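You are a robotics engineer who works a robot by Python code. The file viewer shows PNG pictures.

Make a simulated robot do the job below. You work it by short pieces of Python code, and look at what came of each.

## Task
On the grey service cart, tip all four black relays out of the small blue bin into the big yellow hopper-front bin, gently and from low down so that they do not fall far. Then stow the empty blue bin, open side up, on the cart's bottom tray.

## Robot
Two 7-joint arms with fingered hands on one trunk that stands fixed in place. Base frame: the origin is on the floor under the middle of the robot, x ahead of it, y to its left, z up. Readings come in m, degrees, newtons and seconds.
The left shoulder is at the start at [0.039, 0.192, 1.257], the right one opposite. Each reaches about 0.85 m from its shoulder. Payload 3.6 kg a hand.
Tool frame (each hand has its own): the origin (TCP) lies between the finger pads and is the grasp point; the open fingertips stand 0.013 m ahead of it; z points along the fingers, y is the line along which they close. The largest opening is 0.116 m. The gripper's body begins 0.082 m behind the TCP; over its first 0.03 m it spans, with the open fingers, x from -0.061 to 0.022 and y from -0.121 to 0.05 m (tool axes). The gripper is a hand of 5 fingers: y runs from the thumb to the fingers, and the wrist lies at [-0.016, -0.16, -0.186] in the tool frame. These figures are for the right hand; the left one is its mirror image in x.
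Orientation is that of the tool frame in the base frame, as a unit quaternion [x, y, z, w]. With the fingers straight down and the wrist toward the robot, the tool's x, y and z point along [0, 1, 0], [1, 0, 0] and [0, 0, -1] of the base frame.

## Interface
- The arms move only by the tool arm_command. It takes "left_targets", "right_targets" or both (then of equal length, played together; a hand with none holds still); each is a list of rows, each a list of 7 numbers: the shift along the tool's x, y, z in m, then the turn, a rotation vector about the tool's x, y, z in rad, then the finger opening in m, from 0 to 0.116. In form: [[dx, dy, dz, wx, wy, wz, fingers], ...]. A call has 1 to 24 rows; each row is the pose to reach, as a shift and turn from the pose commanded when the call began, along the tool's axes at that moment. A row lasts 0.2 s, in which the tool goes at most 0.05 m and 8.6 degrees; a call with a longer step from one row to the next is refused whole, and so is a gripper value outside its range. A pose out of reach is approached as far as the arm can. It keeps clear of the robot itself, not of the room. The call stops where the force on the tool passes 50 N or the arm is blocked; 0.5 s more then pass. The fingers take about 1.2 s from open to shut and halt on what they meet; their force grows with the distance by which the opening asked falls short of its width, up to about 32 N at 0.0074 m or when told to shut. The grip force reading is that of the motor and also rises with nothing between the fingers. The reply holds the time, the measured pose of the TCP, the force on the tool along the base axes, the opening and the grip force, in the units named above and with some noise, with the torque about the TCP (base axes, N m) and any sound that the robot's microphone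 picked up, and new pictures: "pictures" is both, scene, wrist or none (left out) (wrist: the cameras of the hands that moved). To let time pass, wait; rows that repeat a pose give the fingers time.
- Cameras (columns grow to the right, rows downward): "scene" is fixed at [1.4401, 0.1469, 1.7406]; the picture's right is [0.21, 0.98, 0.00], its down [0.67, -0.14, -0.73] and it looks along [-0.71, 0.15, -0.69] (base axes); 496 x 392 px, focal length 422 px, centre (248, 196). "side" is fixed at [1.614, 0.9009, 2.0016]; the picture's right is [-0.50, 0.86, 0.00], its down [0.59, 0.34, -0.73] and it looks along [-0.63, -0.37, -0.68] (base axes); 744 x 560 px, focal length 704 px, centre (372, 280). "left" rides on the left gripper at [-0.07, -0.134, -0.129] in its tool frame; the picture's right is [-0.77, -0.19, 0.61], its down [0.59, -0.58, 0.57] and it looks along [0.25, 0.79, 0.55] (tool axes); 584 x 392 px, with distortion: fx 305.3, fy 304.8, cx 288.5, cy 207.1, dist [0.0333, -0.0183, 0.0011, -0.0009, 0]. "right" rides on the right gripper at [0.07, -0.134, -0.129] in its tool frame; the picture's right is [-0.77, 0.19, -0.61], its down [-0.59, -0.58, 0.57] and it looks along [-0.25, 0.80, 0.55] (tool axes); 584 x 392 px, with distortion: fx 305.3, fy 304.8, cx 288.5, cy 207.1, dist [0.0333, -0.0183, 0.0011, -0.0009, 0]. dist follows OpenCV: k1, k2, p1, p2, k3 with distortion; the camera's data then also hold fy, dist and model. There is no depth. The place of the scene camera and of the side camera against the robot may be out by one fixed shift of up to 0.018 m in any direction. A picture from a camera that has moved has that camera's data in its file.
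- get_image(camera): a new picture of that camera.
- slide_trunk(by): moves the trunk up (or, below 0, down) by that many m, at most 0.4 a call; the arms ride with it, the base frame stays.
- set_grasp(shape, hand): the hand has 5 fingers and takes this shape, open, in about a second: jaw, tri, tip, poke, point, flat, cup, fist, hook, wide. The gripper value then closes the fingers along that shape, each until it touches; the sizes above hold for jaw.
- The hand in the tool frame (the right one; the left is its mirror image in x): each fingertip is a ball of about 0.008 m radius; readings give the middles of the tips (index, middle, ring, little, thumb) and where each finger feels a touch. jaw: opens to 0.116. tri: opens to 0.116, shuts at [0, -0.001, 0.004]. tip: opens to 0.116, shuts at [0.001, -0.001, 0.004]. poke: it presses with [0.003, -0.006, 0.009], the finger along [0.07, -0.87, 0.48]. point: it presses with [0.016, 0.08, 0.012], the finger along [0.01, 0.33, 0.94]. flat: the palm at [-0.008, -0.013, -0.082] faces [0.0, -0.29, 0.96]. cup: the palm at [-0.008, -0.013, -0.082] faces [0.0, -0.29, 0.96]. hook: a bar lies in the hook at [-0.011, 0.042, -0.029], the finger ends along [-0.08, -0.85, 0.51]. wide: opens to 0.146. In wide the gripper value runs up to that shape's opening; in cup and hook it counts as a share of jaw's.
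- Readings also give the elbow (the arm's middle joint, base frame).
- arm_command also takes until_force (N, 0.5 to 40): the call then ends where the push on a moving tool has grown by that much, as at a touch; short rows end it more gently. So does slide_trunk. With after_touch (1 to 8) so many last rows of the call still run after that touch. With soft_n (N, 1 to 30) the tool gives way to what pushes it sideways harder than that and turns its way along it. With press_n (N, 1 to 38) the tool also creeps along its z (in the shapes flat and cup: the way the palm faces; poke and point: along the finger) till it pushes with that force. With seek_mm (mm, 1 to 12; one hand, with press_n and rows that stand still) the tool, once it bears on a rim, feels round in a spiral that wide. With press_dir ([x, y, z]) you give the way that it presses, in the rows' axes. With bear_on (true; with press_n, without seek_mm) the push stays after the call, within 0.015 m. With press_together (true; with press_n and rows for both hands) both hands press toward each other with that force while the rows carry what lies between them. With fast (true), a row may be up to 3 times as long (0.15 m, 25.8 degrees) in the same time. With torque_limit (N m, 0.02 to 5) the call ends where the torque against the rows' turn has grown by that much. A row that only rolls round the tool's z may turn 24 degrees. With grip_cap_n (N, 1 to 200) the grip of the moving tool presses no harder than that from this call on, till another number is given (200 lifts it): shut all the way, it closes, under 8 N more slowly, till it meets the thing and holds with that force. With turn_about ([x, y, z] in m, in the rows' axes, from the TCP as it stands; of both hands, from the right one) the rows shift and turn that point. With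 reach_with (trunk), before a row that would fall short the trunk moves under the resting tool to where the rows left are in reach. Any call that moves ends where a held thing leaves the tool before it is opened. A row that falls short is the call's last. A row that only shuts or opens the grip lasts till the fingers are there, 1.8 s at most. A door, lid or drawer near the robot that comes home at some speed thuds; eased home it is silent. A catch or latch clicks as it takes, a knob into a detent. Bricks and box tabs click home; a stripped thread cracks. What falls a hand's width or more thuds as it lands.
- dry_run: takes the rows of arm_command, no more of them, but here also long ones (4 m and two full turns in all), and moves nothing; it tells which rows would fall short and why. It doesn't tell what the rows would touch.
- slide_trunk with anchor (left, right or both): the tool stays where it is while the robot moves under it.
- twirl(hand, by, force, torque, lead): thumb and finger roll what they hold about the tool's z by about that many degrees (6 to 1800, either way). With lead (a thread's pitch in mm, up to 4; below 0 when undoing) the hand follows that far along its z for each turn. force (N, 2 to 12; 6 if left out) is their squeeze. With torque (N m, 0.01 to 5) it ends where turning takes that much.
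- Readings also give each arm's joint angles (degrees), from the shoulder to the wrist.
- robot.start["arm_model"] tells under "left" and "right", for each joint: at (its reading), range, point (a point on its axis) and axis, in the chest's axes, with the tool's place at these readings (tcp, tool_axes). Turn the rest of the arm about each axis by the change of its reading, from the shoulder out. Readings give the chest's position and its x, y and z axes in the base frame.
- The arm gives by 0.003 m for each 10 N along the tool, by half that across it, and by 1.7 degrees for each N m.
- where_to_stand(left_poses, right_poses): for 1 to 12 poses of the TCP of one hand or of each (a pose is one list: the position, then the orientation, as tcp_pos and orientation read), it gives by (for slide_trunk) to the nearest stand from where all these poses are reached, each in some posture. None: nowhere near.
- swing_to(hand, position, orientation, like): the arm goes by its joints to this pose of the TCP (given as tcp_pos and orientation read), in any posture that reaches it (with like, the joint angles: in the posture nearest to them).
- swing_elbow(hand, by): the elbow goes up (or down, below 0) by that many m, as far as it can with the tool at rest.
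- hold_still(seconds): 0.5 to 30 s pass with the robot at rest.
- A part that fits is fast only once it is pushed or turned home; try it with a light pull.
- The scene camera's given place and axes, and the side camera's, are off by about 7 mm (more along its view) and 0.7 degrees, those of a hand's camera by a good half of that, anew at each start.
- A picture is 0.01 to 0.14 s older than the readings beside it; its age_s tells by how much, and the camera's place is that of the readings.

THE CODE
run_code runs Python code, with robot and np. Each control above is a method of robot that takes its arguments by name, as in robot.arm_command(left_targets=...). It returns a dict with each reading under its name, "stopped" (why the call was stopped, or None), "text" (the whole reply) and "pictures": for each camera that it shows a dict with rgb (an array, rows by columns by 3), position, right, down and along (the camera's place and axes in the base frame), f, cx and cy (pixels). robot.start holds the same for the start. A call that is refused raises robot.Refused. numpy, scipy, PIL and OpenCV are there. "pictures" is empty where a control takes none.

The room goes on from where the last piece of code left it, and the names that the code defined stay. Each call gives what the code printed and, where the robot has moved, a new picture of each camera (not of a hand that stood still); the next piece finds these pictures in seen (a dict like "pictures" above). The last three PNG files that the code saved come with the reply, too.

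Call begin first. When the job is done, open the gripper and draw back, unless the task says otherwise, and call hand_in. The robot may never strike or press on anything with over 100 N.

Request:
begin()

```text
The code runs in /workdir/runs/start0.
time_s: 0.0
left_tcp_pos: [0.3707, 0.4719, 1.3636]
left_orientation: [0.707, 0.707, 0.0, 0.001]
left_contact_force: [0.6, 0.1, -0.5]
left_ft_torque: [0.03, 0.0, 0.01]
left_width: 0.1161
left_gripper_force: 0.1
left_shape: jaw
left_fingertips: [[-0.0093, 0.0653, 0.006], [0.0097, 0.0656, 0.0052], [0.0288, 0.0665, 0.0003], [0.0438, 0.066, -0.02], [0.0003, -0.0669, 0.004]]
left_joint angles: [11.1, 92.9, 53.1, 94.7, 90.9, -102.9, 9.0]
left_elbow: [0.0684, 0.5041, 1.2954]
right_tcp_pos: [0.5951, 0.057, 1.2892]
right_orientation: [0.706, 0.708, -0.001, 0.0]
right_contact_force: [0.4, 0.6, 0.4]
right_ft_torque: [0.01, -0.01, 0.03]
right_width: 0.1157
right_gripper_force: 0.0
right_shape: jaw
right_fingertips: [[0.0089, 0.0659, 0.0044], [-0.0092, 0.0661, 0.0056], [-0.0283, 0.0659, 0.0001], [-0.044, 0.0662, -0.0196], [-0.0001, -0.0678, 0.004]]
right_joint angles: [96.5, 26.1, -42.3, 84.4, 44.5, -104.1, 60.1]
right_elbow: [0.3648, -0.1966, 1.3236]
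trunk travel left (down, up): [-0.45, 0.312]
chest position: [0.0166, 0.0019, 1.2573]
chest axes: [[0.9987, 0.0, -0.0511], [0.0, 1.0, -0.0005], [0.0511, 0.0005, 0.9987]]
at 0 s; pictures: scene, right, left, side
```

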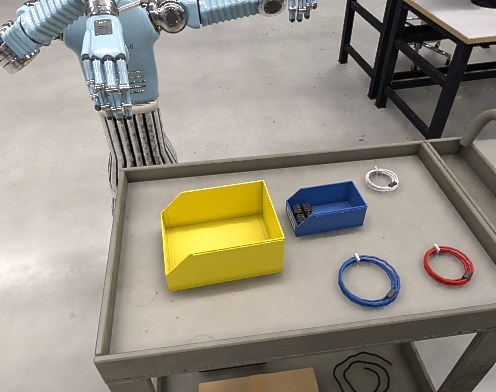

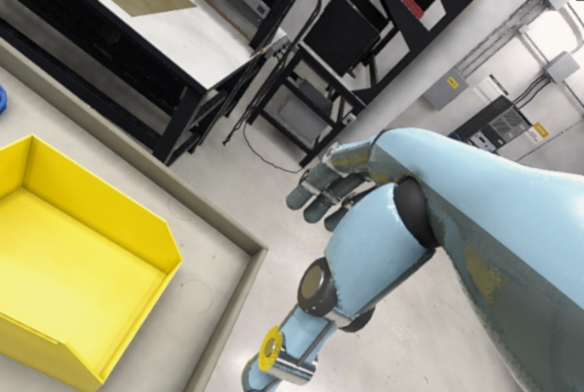

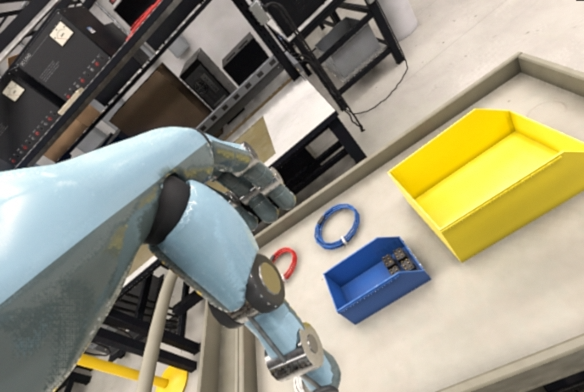

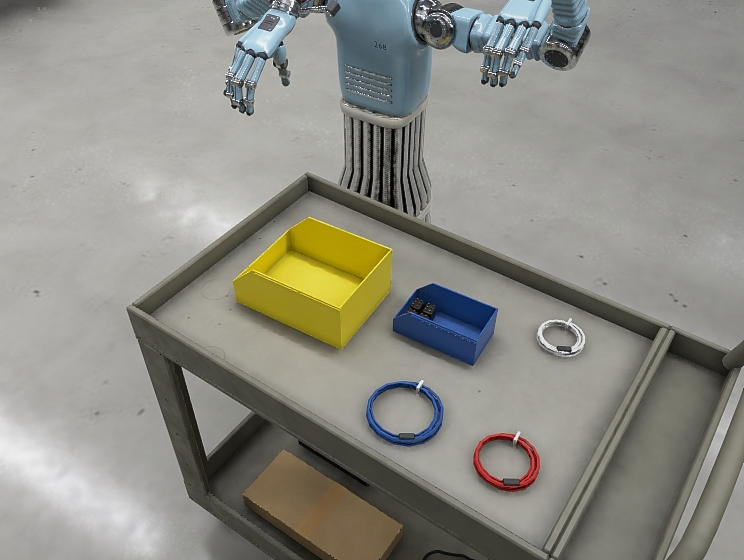

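```python
from PIL import Image
import cv2, json
print(robot.start.keys())
P=robot.start['pictures']
for k,v in P.items():
    print(k,{a:(b if a!='rgb' else b.shape) for a,b in v.items()})
print(json.dumps(robot.start['arm_model'],default=str))
def crop(pic,box,s,name):
    im=Image.fromarray(np.asarray(pic['rgb']).astype(np.uint8)).crop(box)
    im=im.resize((int(im.width*s),int(im.height*s)),Image.LANCZOS); im.save(name)
crop(P['scene'],(80,120,496,392),3,'a.png')
crop(P['side'],(200,190,600,400),3.5,'b.png')
crop(P['left'],(290,90,584,340),4,'c.png')
```

```text
dict_keys(['stopped', 'text', 'time_s', 'left_tcp_pos', 'left_orientation', 'left_contact_force', 'left_ft_torque', 'left_width', 'left_gripper_force', 'left_shape', 'left_fingertips', 'left_joint angles', 'left_elbow', 'right_tcp_pos', 'right_orientation', 'right_contact_force', 'right_ft_torque', 'right_width', 'right_gripper_force', 'right_shape', 'right_fingertips', 'right_joint angles', 'right_elbow', 'trunk travel left (down, up)', 'chest position', 'chest axes', 'pictures', 'arm_model'])
scene {'position': array([1.4401, 0.1469, 1.7406]), 'right': array([0.2061, 0.9785, 0.    ]), 'down': array([ 0.6732, -0.1418, -0.7257]), 'along': array([-0.7102,  0.1495, -0.688 ]), 'f': 422.0, 'cx': 248.0, 'cy': 196.0, 'age_s': 0.059, 'rgb': (392, 496, 3)}
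right {'position': array([0.4623, 0.1259, 1.4194]), 'right': array([ 0.1896, -0.7675,  0.6123]), 'down': array([-0.5763, -0.5919, -0.5634]), 'along': array([ 0.7949, -0.2462, -0.5546]), 'f': 305.3, 'cx': 288.5, 'cy': 207.1, 'fy': 304.8, 'dist': array([ 0.0333, -0.0183,  0.0011, -0.0009,  0.    ]), 'model': 'radial', 'age_s': 0.039, 'rgb': (392, 584, 3)}
left {'position': array([0.2356, 0.4023, 1.4947]), 'right': array([-0.1889, -0.7697, -0.6098]), 'down': array([-0.5769,  0.5895, -0.5654]), 'along': array([ 0.7947,  0.245 , -0.5554]), 'f': 305.3, 'cx': 288.5, 'cy': 207.1, 'fy': 304.8, 'dist': array([ 0.0333, -0.0183,  0.0011, -0.0009,  0.    ]), 'model': 'radial', 'age_s': 0.047, 'rgb': (392, 584, 3)}
side {'position': array([1.614 , 0.9009, 2.0016]), 'right': array([-0.5037,  0.8639,  0.    ]), 'down': array([ 0.5883,  0.3431, -0.7322]), 'along': array([-0.6326, -0.3688, -0.681 ]), 'f': 704.5, 'cx': 372.0, 'cy': 280.0, 'age_s': 0.096, 'rgb': (560, 744, 3)}
{"left": {"at": [11.11, 92.88, 53.1, 94.72, 90.94, -102.86, 8.96], "range": [[-66.0, 170.0], [-23.0, 147.0], [-147.0, 147.0], [2.0, 144.0], [-164.0, 164.0], [-115.0, 115.0], [-172.0, 172.0]], "point": [[0.0195, 0.1239, 0.0001], [0.0234, 0.1918, 0.0005], [0.0279, 0.2852, 0.0057], [0.0511, 0.5009, 0.0438], [0.0935, 0.5157, 0.1294], [0.1786, 0.4859, 0.3033], [0.2213, 0.4859, 0.2686]], "axis": [[0.0001, -0.9552, -0.296], [0.9812, -0.057, 0.1844], [-0.0476, -0.9973, -0.0551], [0.8969, -0.0184, -0.4418], [-0.4342, 0.1523, -0.8879], [-0.0982, -0.9877, -0.1214], [-0.7763, -0.0003, 0.6303]], "slides": [false, false, false, false, false, false, false], "tcp": [0.348, 0.4698, 0.1254], "tool_axes": [[0.0001, 1.0, 0.0005], [0.9987, -0.0001, 0.0511], [0.0511, 0.0005, -0.9987]]}, "right": {"at": [96.52, 26.12, -42.33, 84.36, 44.54,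 -104.06, 60.06], "range": [[-66.0, 170.0], [-23.0, 147.0], [-147.0, 147.0], [2.0, 144.0], [-164.0, 164.0], [-115.0, 115.0], [-172.0, 172.0]], "point": [[0.0195, -0.1252, 0.0], [0.0395, -0.1867, 0.0213], [0.1314, -0.1975, 0.0357], [0.3463, -0.1977, 0.0843], [0.3854, -0.126, 0.136], [0.4081, 0.0386, 0.2397], [0.4508, 0.0386, 0.205]], "axis": [[-0.0001, -0.9555, 0.295], [0.114, -0.2931, -0.9493], [0.9814, -0.1152, 0.1534], [-0.1908, -0.5043, 0.8422], [0.116, 0.8404, 0.5295], [0.5476, -0.4989, 0.6718], [0.7756, 0.0014, -0.6312]], "slides": [false, false, false, false, false, false, false], "tcp": [0.5773, 0.0551, 0.0616], "tool_axes": [[-0.0013, 1.0, 0.0006], [0.9988, 0.0013, 0.0499], [0.0499, 0.0007, -0.9988]]}}
at 0 s; pictures: a.png, b.png, c.png
```

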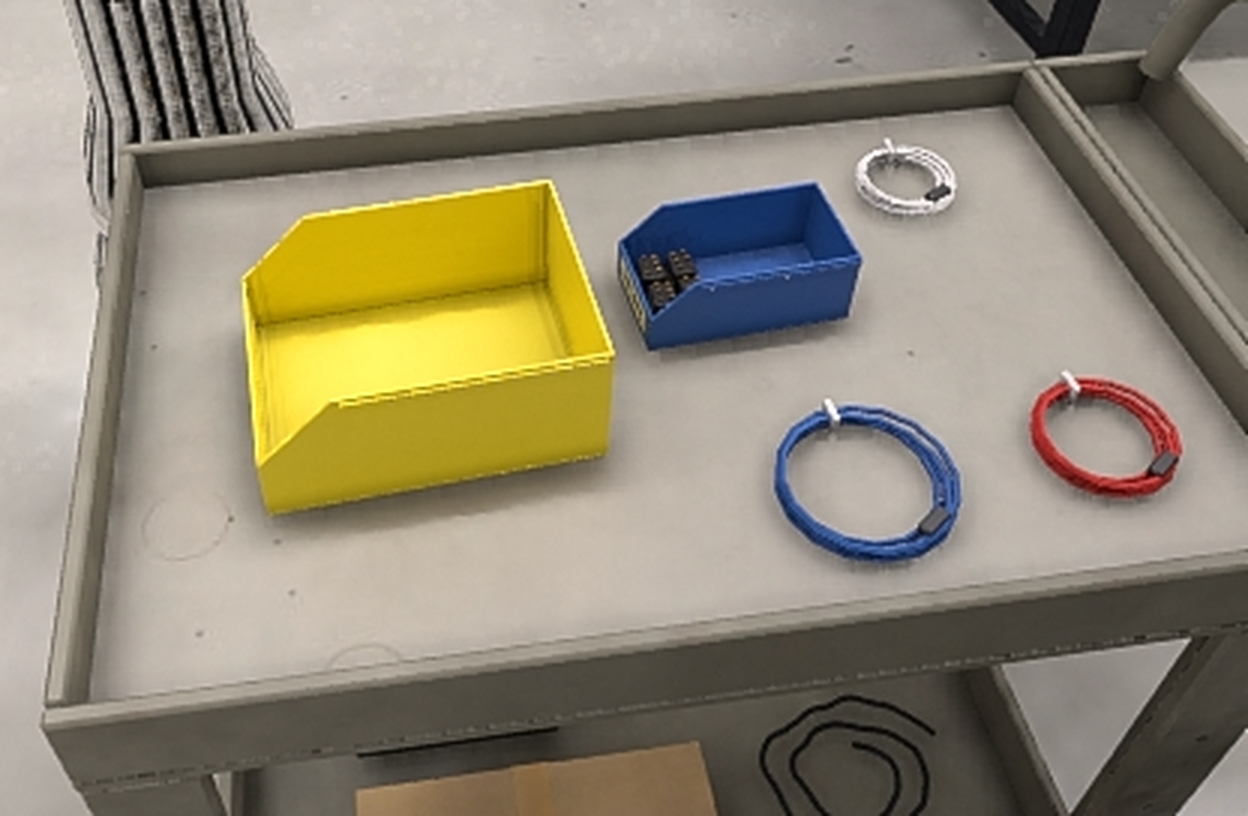

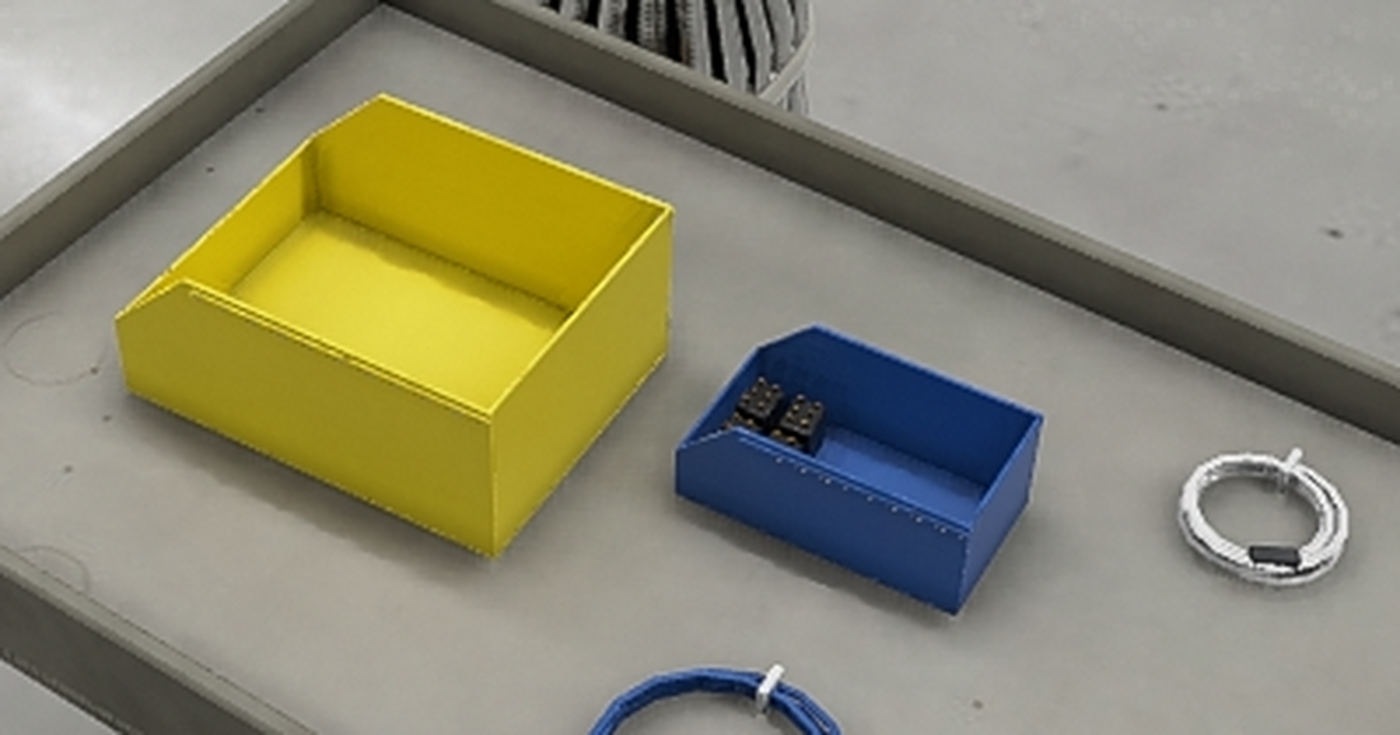

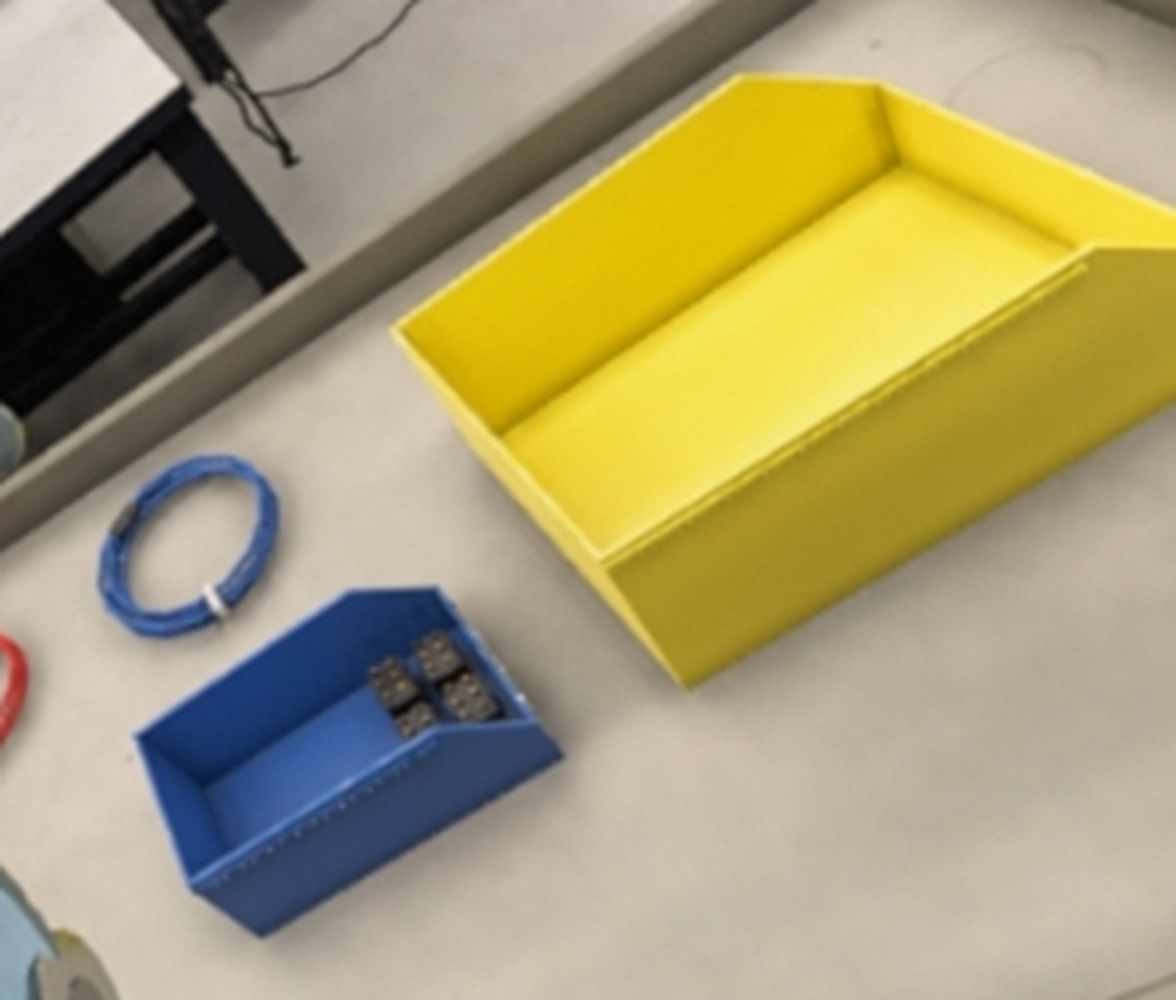

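```python
from scipy.spatial.transform import Rotation as Rot
np.set_printoptions(precision=4,suppress=True,linewidth=150)
def ray(pic,uv):
    u,v=uv
    if 'dist' in pic:
        K=np.array([[pic['f'],0,pic['cx']],[0,pic['fy'],pic['cy']],[0,0,1]])
        x,y=cv2.undistortPoints(np.array([[[u,v]]],float),K,np.array(pic['dist']))[0,0]
    else:
        x,y=(u-pic['cx'])/pic['f'],(v-pic['cy'])/pic['f']
    d=x*np.array(pic['right'])+y*np.array(pic['down'])+np.array(pic['along'])
    return np.array(pic['position']),d/np.linalg.norm(d)
def proj(pic,X):
    X=np.atleast_2d(X)-np.array(pic['position'])
    c=np.stack([X@pic['right'],X@pic['down'],X@pic['along']],1)
    x,y=c[:,0]/c[:,2],c[:,1]/c[:,2]
    if 'dist' in pic:
        k1,k2,p1,p2,k3=pic['dist']; r2=x*x+y*y
        f=1+k1*r2+k2*r2*r2
        x,y=x*f+2*p1*x*y+p2*(r2+2*x*x), y*f+p1*(r2+2*y*y)+2*p2*x*y
    return np.stack([pic['f']*x+pic['cx'],pic.get('fy',pic['f'])*y+pic['cy']],1)
def tri(obs):
    A=np.zeros((3,3));b=np.zeros(3);rs=[]
    for pic,uv in obs:
        o,d=ray(pic,uv);M=np.eye(3)-np.outer(d,d);A+=M;b+=M@o;rs.append((o,M))
    X=np.linalg.solve(A,b)
    return X,[round(float(np.linalg.norm(M@(X-o))),4) for o,M in rs]
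def onz(pic,uv,z):
    o,d=ray(pic,uv);return o+d*(z-o[2])/d[2]
S=lambda u,v:(P['scene'],(80+u/3-.5,120+v/3-.5))
D=lambda u,v:(P['side'],(200+u/3.5-.5,190+v/3.5-.5))
L=lambda u,v:(P['left'],(290+u/4-.5,90+v/4-.5))
F={'Y back top near':[S(550,182),D(672,207),L(603,562)],
'Y back top far':[S(614,355),D(491,418),L(393,330)],
'Y back bot far':[S(605,455),D(496,556)],
'Y back bot near':[D(668,357),L(690,688)],
'Y front top near':[S(244,277),D(308,143)],
'Y front top far':[S(258,466),D(117,318),L(882,83)],
'Y front bot far':[S(270,514),D(128,391)],
'Y ch far':[S(330,403),D(186,279),L(738,75)],
'Y ch near':[S(303,217),D(382,95),L(1090,247)],
'B back top near':[S(818,183),D(1043,415),L(192,888)],
'B back top far':[S(860,260),D(968,533),L(137,738)],
'B back bot far':[S(849,316),D(957,614)],
'B back bot near':[D(1031,497),L(262,937)],
'B front top near':[S(619,241),D(758,349),L(533,720)],
'B front top far':[S(646,318),D(678,449),L(438,588)],
'B front bot far':[S(649,349),D(678,493)],
'B ch near':[S(663,205),D(815,325),L(437,727)],
'B ch far':[S(697,284),D(735,428),L(350,592)],
'cart near right top':[(P['scene'],(120,168)),(P['side'],(307,173))],
'cart far right top':[(P['scene'],(95,357)),(P['side'],(127,307)),(P['left'],(520,52))],
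'cart near div top':[(P['scene'],(425,141)),(P['side'],(669,327))],
}
for k,o in F.items(): print(k,*tri(o))
crop(P['side'],(100,280,560,560),3,'a.png')
crop(P['scene'],(90,320,496,392),3.5,'b.png')
```

```text
Y back top near [0.5998 0.3554 1.0011] [0.0183, 0.0169, 0.004]
Y back top far [0.8116 0.3552 1.0025] [0.0176, 0.0158, 0.0056]
Y back bot far [0.8249 0.3577 0.8977] [0.0189, 0.0189]
Y back bot near [0.5915 0.3519 0.8877] [0.0012, 0.0012]
Y front top near [0.6119 0.0812 0.9498] [0.0167, 0.0167]
Y front top far [0.808  0.073  0.9412] [0.0216, 0.0184, 0.0055]
Y front bot far [0.8244 0.083  0.8967] [0.0193, 0.0193]
Y ch far [0.81   0.1366 1.0046] [0.0206, 0.0185, 0.0044]
Y ch near [0.5991 0.1365 1.0024] [0.0193, 0.0174, 0.0035]
B back top near [0.6046 0.6135 0.9539] [0.0184, 0.0166, 0.0059]
B back top far [0.7099 0.6124 0.9521] [0.0167, 0.0154, 0.0051]
B back bot far [0.729  0.6127 0.9029] [0.0156, 0.0156]
B back bot near [0.5921 0.6061 0.8918] [0.0018, 0.0018]
B front top near [0.6052 0.4229 0.9177] [0.0176, 0.0161, 0.0041]
B front top far [0.7061 0.421  0.9173] [0.0165, 0.0155, 0.0032]
B front bot far [0.7231 0.426  0.8967] [0.0167, 0.0167]
B ch near [0.6052 0.4615 0.9561] [0.0181, 0.0163, 0.005]
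B ch far [0.7082 0.4608 0.9553] [0.0184, 0.017, 0.0048]
cart near right top [ 0.3608 -0.0348  0.9197] [0.019, 0.019]
cart far right top [ 0.9735 -0.0822  0.927 ] [0.0202, 0.0161, 0.0061]
cart near div top [0.4697 0.9279 0.9478] [0.0128, 0.0128]
at 0 s; pictures: a.png, b.png
```

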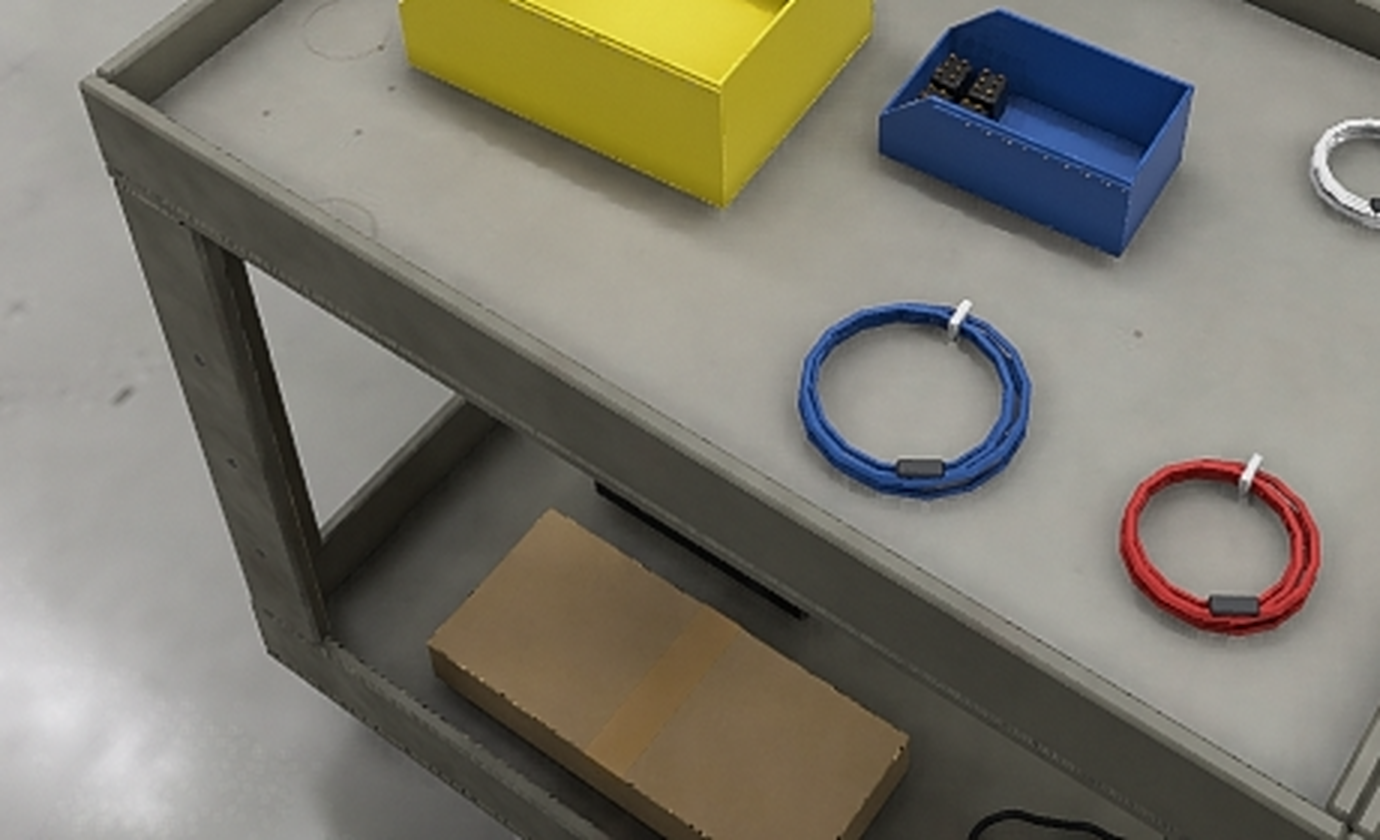

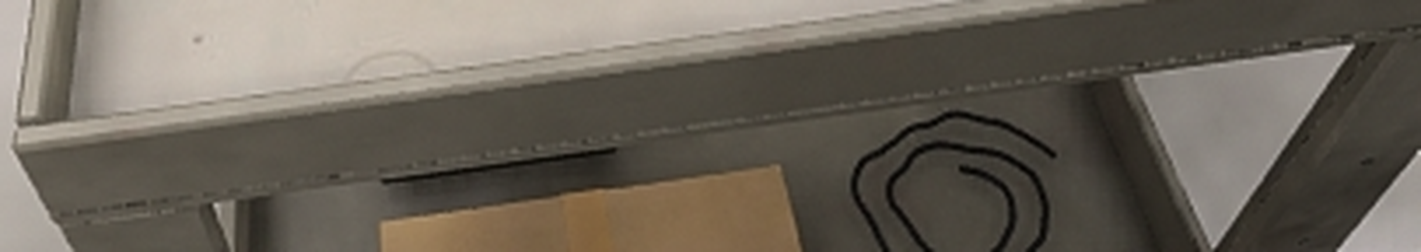

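```python
ST={'r':robot.start}
R0=np.array([[0,1,0],[1,0,0],[0,0,-1.]]).T
def Rx(a):return Rot.from_euler('x',a,degrees=True).as_matrix()
def Ry(a):return Rot.from_euler('y',a,degrees=True).as_matrix()
def Rz(a):return Rot.from_euler('z',a,degrees=True).as_matrix()
def Q(R):return Rot.from_matrix(R).as_quat().tolist()
def pose(h,r=None):
    r=r or ST['r'];return np.array(r[h+'_tcp_pos']),Rot.from_quat(r[h+'_orientation']).as_matrix()
def upd(r):
    d=dict(ST['r']);d.update(r);ST['r']=d;return r
def brief(r,h):
    print('t',r.get('time_s'),'stop',r['stopped'],h,'pos',r.get(h+'_tcp_pos'),'q',r.get(h+'_orientation'),'F',r.get(h+'_contact_force'),'T',r.get(h+'_ft_torque'),'w',r.get(h+'_width'),'g',r.get(h+'_gripper_force'),'elb',r.get(h+'_elbow'),'j',r.get(h+'_joint angles'))
def interp(p0,Ra,p1,Rb,ds=0.03,da=6):
    rv=Rot.from_matrix(Ra.T@Rb).as_rotvec()
    n=max(1,int(np.ceil(max(np.linalg.norm(p1-p0)/ds,np.degrees(np.linalg.norm(rv))/da))))
    return [(p0+(p1-p0)*i/n,Ra@Rot.from_rotvec(rv*i/n).as_matrix()) for i in range(1,n+1)]
def torows(h,poses,w):
    p0,Ra=pose(h)
    return [list(map(float,list(Ra.T@(p-p0))+list(Rot.from_matrix(Ra.T@R).as_rotvec())+[w])) for p,R in poses]
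W={'left':0.116,'right':0.116}
def play(h,poses,w=None,quiet=False,**kw):
    if w is not None:W[h]=w
    for i in range(0,len(poses),24):
        r=upd(robot.arm_command(**{h+'_targets':torows(h,poses[i:i+24],W[h])},**kw))
        if r['stopped']:break
    if not quiet or r['stopped']:brief(r,h)
    return r
def move(h,p,R=None,w=None,ds=0.03,da=6,**kw):
    p0,Ra=pose(h)
    return play(h,interp(p0,Ra,np.array(p,float),Ra if R is None else R,ds,da),w,**kw)
def dry(h,poses,w=None):
    r=robot.dry_run(**{h+'_targets':torows(h,poses,W[h] if w is None else w)});print(r['text']);return r
g=(np.array([0.655,0.545,0.93]),Rx(-45)@R0)
pr=(np.array([0.70,0.19,1.02]),Rx(75)@R0)
stw=(np.array([0.54,0.45,0.30]),Rx(-45)@R0)
for x in (g,pr,stw):
    print(robot.where_to_stand(left_poses=[list(x[0])+Q(x[1])])['text'])
print(robot.where_to_stand(left_poses=[list(x[0])+Q(x[1]) for x in (g,pr)])['text'])
dry('left',[(g[0]+[0,0,0.15],g[1]),g,(g[0]+[0,0,0.2],g[1]),(pr[0]+[0,0,0.1],R0),pr])
print(tri([(P['scene'],(90+381/3.5,320+222/3.5)),(P['side'],(100+552/3,280+510/3))]))
print(tri([(P['scene'],(90+779/3.5,320+167/3.5)),(P['side'],(100+908/3,280+737/3))]))
print(tri([(P['scene'],(90+384/3.5,320+182/3.5)),(P['side'],(100+597/3,280+487/3))]))
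print(tri([(P['scene'],(90+615/3.5,320+151/3.5)),(P['side'],(100+805/3,280+615/3))]))
```

```text
by: None
by: -0.4
by: None
by: None
left hand would fall short: row 1, 2, 3, 4 (row 1: the arm is stretched; short by 0.079 m and 9.0 degrees; another posture of the arm reaches the last pose; with reach_with the robot looks for a place from which the rows are in reach)
left fingertips at the last pose, as now bent (base frame): [[0.764, 0.192, 1.01], [0.764, 0.196, 1.028], [0.764, 0.196, 1.047], [0.764, 0.181, 1.068], [0.631, 0.193, 1.019]]
(array([0.783 , 0.1106, 0.2789]), [0.0255, 0.0255])
(array([0.8137, 0.511 , 0.2802]), [0.0236, 0.0236])
(array([0.7256, 0.118 , 0.2449]), [0.028, 0.028])
(array([0.7379, 0.36  , 0.2338]), [0.028, 0.028])
at 0 s; pictures: scene, side
```

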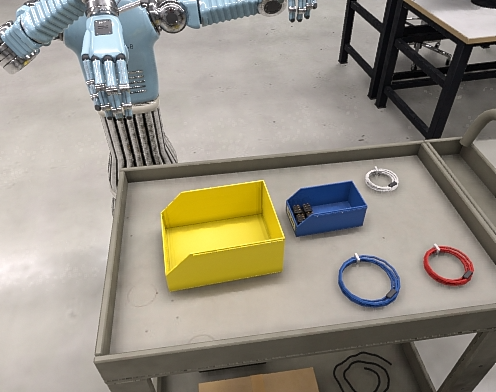

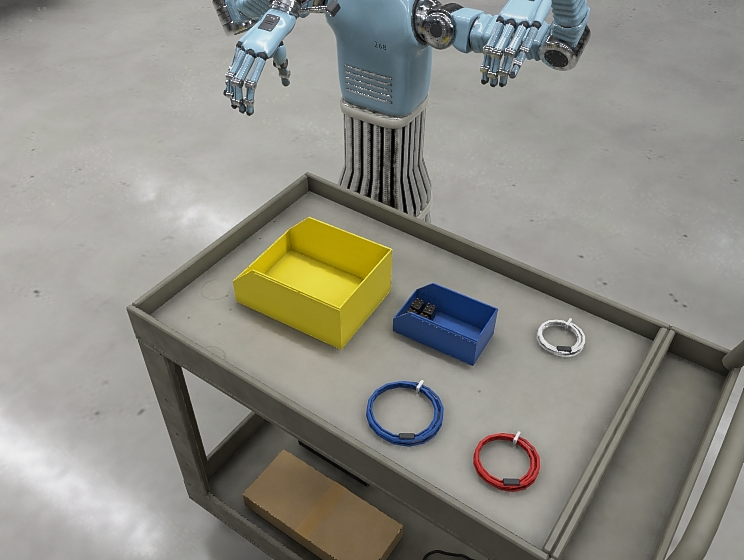

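```python
AM=robot.start['arm_model']
def chest(r=None):
    r=r or ST['r'];return np.array(r['chest position']),np.array(r['chest axes']).T
def fk(h,q,ch=None,pts=False):
    m=AM[h];R=np.eye(3);t=np.zeros(3);P_=[];A_=[]
    for i in range(7):
        a=np.array(m['axis'][i]);a=a/np.linalg.norm(a);p=np.array(m['point'][i])
        P_.append(R@p+t);A_.append(R@a)
        Ri=Rot.from_rotvec(a*np.radians(q[i]-m['at'][i])).as_matrix()
        t=t+R@(p-Ri@p);R=R@Ri
    c,C=ch or chest()
    p=c+C@(R@np.array(m['tcp'])+t);Rt=C@R@np.array(m['tool_axes']).T
    if pts:return p,Rt,np.array([c+C@x for x in P_]),np.array([C@x for x in A_])
    return p,Rt
for h in ('left','right'):
    p,R,pp,aa=fk(h,ST['r'][h+'_joint angles'],pts=True);print(p,pose(h)[0],R.round(3),pp)
VIEWS=[]
def snap(cams):
    out={}
    for c in cams:
        r=robot.get_image(camera=c);pic=r['pictures'][c];out[c]=pic
        VIEWS.append((c,pic,{h:pose(h) for h in('left','right')}))
        Image.fromarray(np.asarray(pic['rgb']).astype(np.uint8)).save(f'/tmp/v{len(VIEWS)-1}.png')
    return out
for c in ('scene','side','left','right'):VIEWS.append((c,P[c],{h:pose(h) for h in('left','right')}))
dry('right',[(np.array([0.5,0.0,1.22]),Rz(30)@R0)])
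dry('left',[(np.array([0.5,0.55,1.2]),R0)])
```

```text
[0.3705 0.472  1.3645] [0.3707 0.4719 1.3636] [[-0.001  1.    -0.001]
 [ 1.     0.001 -0.   ]
 [-0.    -0.001 -1.   ]] [[0.0361 0.1258 1.2563]
 [0.04   0.1937 1.2565]
 [0.0447 0.2871 1.2615]
 [0.0698 0.5028 1.2983]
 [0.1166 0.5177 1.3816]
 [0.2105 0.488  1.5509]
 [0.2513 0.488  1.514 ]]
[0.5962 0.0571 1.2893] [0.5951 0.057  1.2892] [[-0.001  1.    -0.001]
 [ 1.     0.001  0.001]
 [ 0.001 -0.001 -1.   ]] [[ 0.0361 -0.1233  1.2564]
 [ 0.0571 -0.1848  1.2766]
 [ 0.1497 -0.1956  1.2863]
 [ 0.3668 -0.1957  1.3238]
 [ 0.4084 -0.124   1.3734]
 [ 0.4362  0.0407  1.4758]
 [ 0.4771  0.0407  1.4389]]
every row is in reach
right fingertips at the last pose, as now bent (base frame): [[0.553, 0.04, 1.215], [0.562, 0.023, 1.215], [0.571, 0.008, 1.22], [0.579, -0.006, 1.24], [0.442, -0.034, 1.216]]
every row is in reach
left fingertips at the last pose, as now bent (base frame): [[0.565, 0.54, 1.196], [0.565, 0.559, 1.196], [0.565, 0.577, 1.201], [0.565, 0.593, 1.221], [0.432, 0.549, 1.197]]
at 0 s; pictures: scene, side
```

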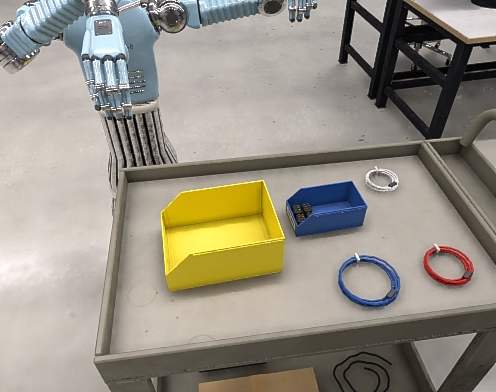

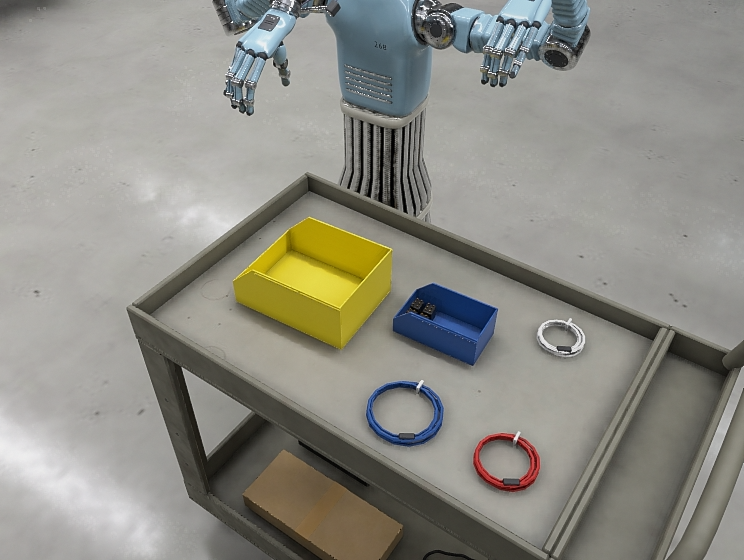

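```python
move('right',[0.5,0.0,1.22],Rz(30)@R0)
move('left',[0.5,0.55,1.2],R0)
o=snap(['scene','side','left','right'])
print(ST['r']['chest position'],ST['r']['chest axes'])
```

```text
t 1.5 stop None right pos [0.5008, -0.0031, 1.2213] q [0.5, 0.866, 0.0, 0.0] F [0.1, -0.7, -0.8] T [-0.01, 0.01, 0.01] w 0.1157 g 0.0 elb [0.3345, -0.3254, 1.2329] j [72.8, 43.5, -29.4, 119.2, 60.2, -94.6, 43.9]
t 3.8 stop None left pos [0.4994, 0.5468, 1.199] q [0.707, 0.707, -0.001, 0.001] F [-1.0, -0.2, 0.5] T [0.0, 0.01, 0.0] w 0.1161 g 0.0 elb [0.0996, 0.4994, 1.2334] j [16.8, 82.1, 22.1, 81.3, 82.1, -75.7, -7.5]
[0.0137, 0.0005, 1.2571] [[0.9987, 0.0, -0.0509], [0.0, 1.0, -0.0001], [0.0509, 0.0001, 0.9987]]
at 4 s; pictures: scene, right, left, side, v5.png, v6.png, v7.png
```

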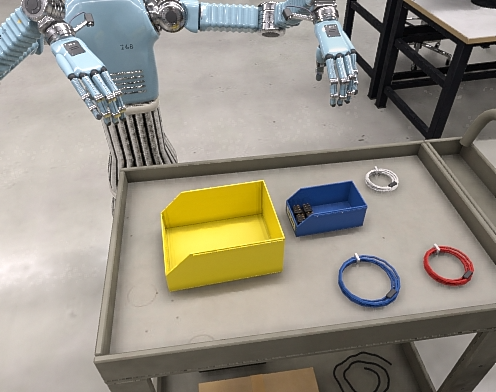

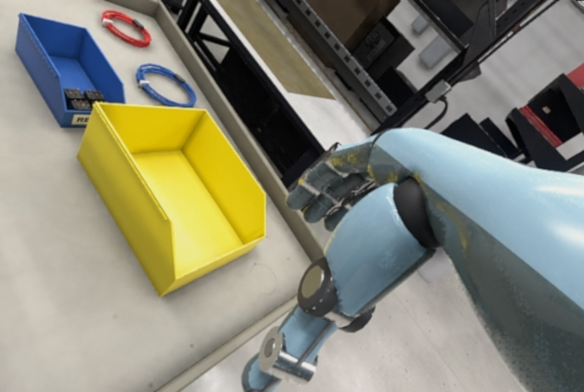

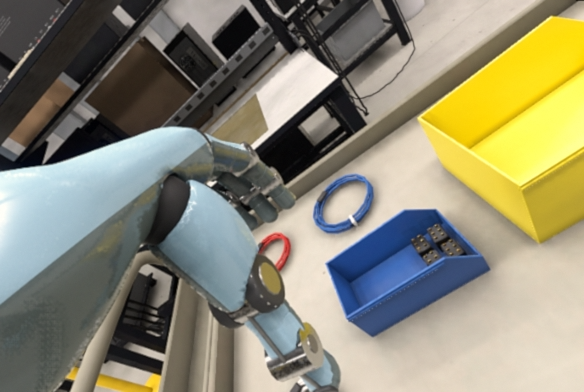

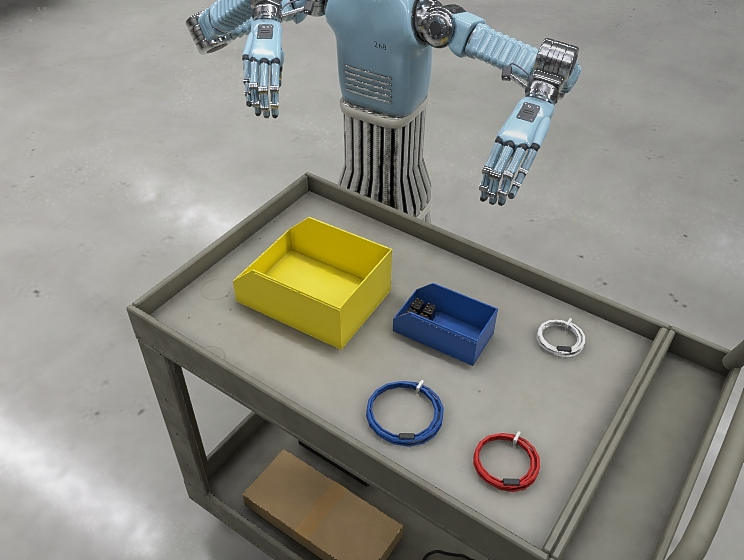

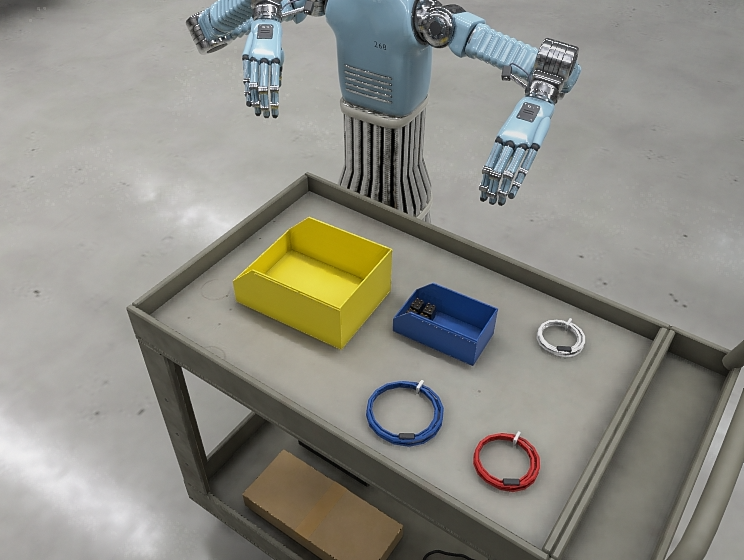

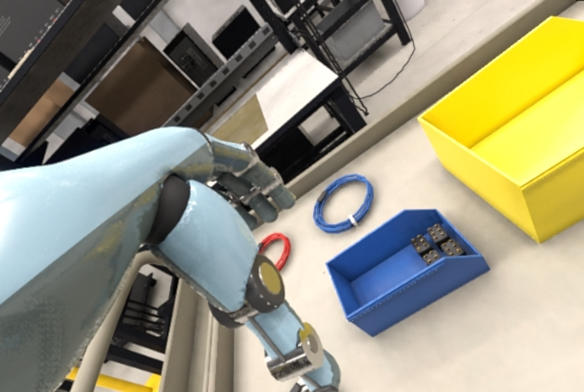

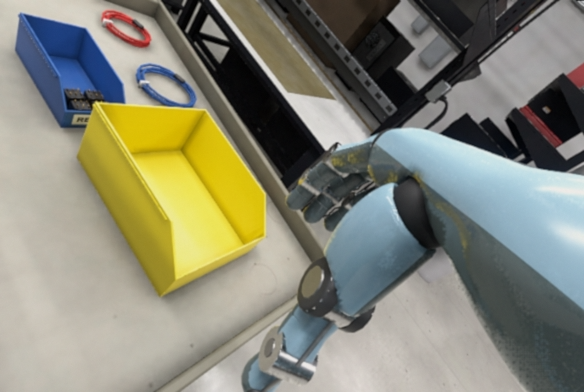

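```python
def snap(cams):
    out={}
    for c in cams:
        r=robot.get_image(camera=c);pic=r['pictures'][c];out[c]=pic
        VIEWS.append((c,pic,{h:pose(h) for h in('left','right')}));print(c,'view',len(VIEWS)-1)
    return out
crop(VIEWS[6][1],(310,90,584,350),4,'a.png')
crop(VIEWS[7][1],(0,0,290,310),4,'b.png')
crop(VIEWS[1][1],(450,20,600,220),5,'c.png')
crop(VIEWS[5][1],(450,20,600,220),5,'c.png')
```

```text
at 4 s; pictures: a.png, b.png, c.png
```

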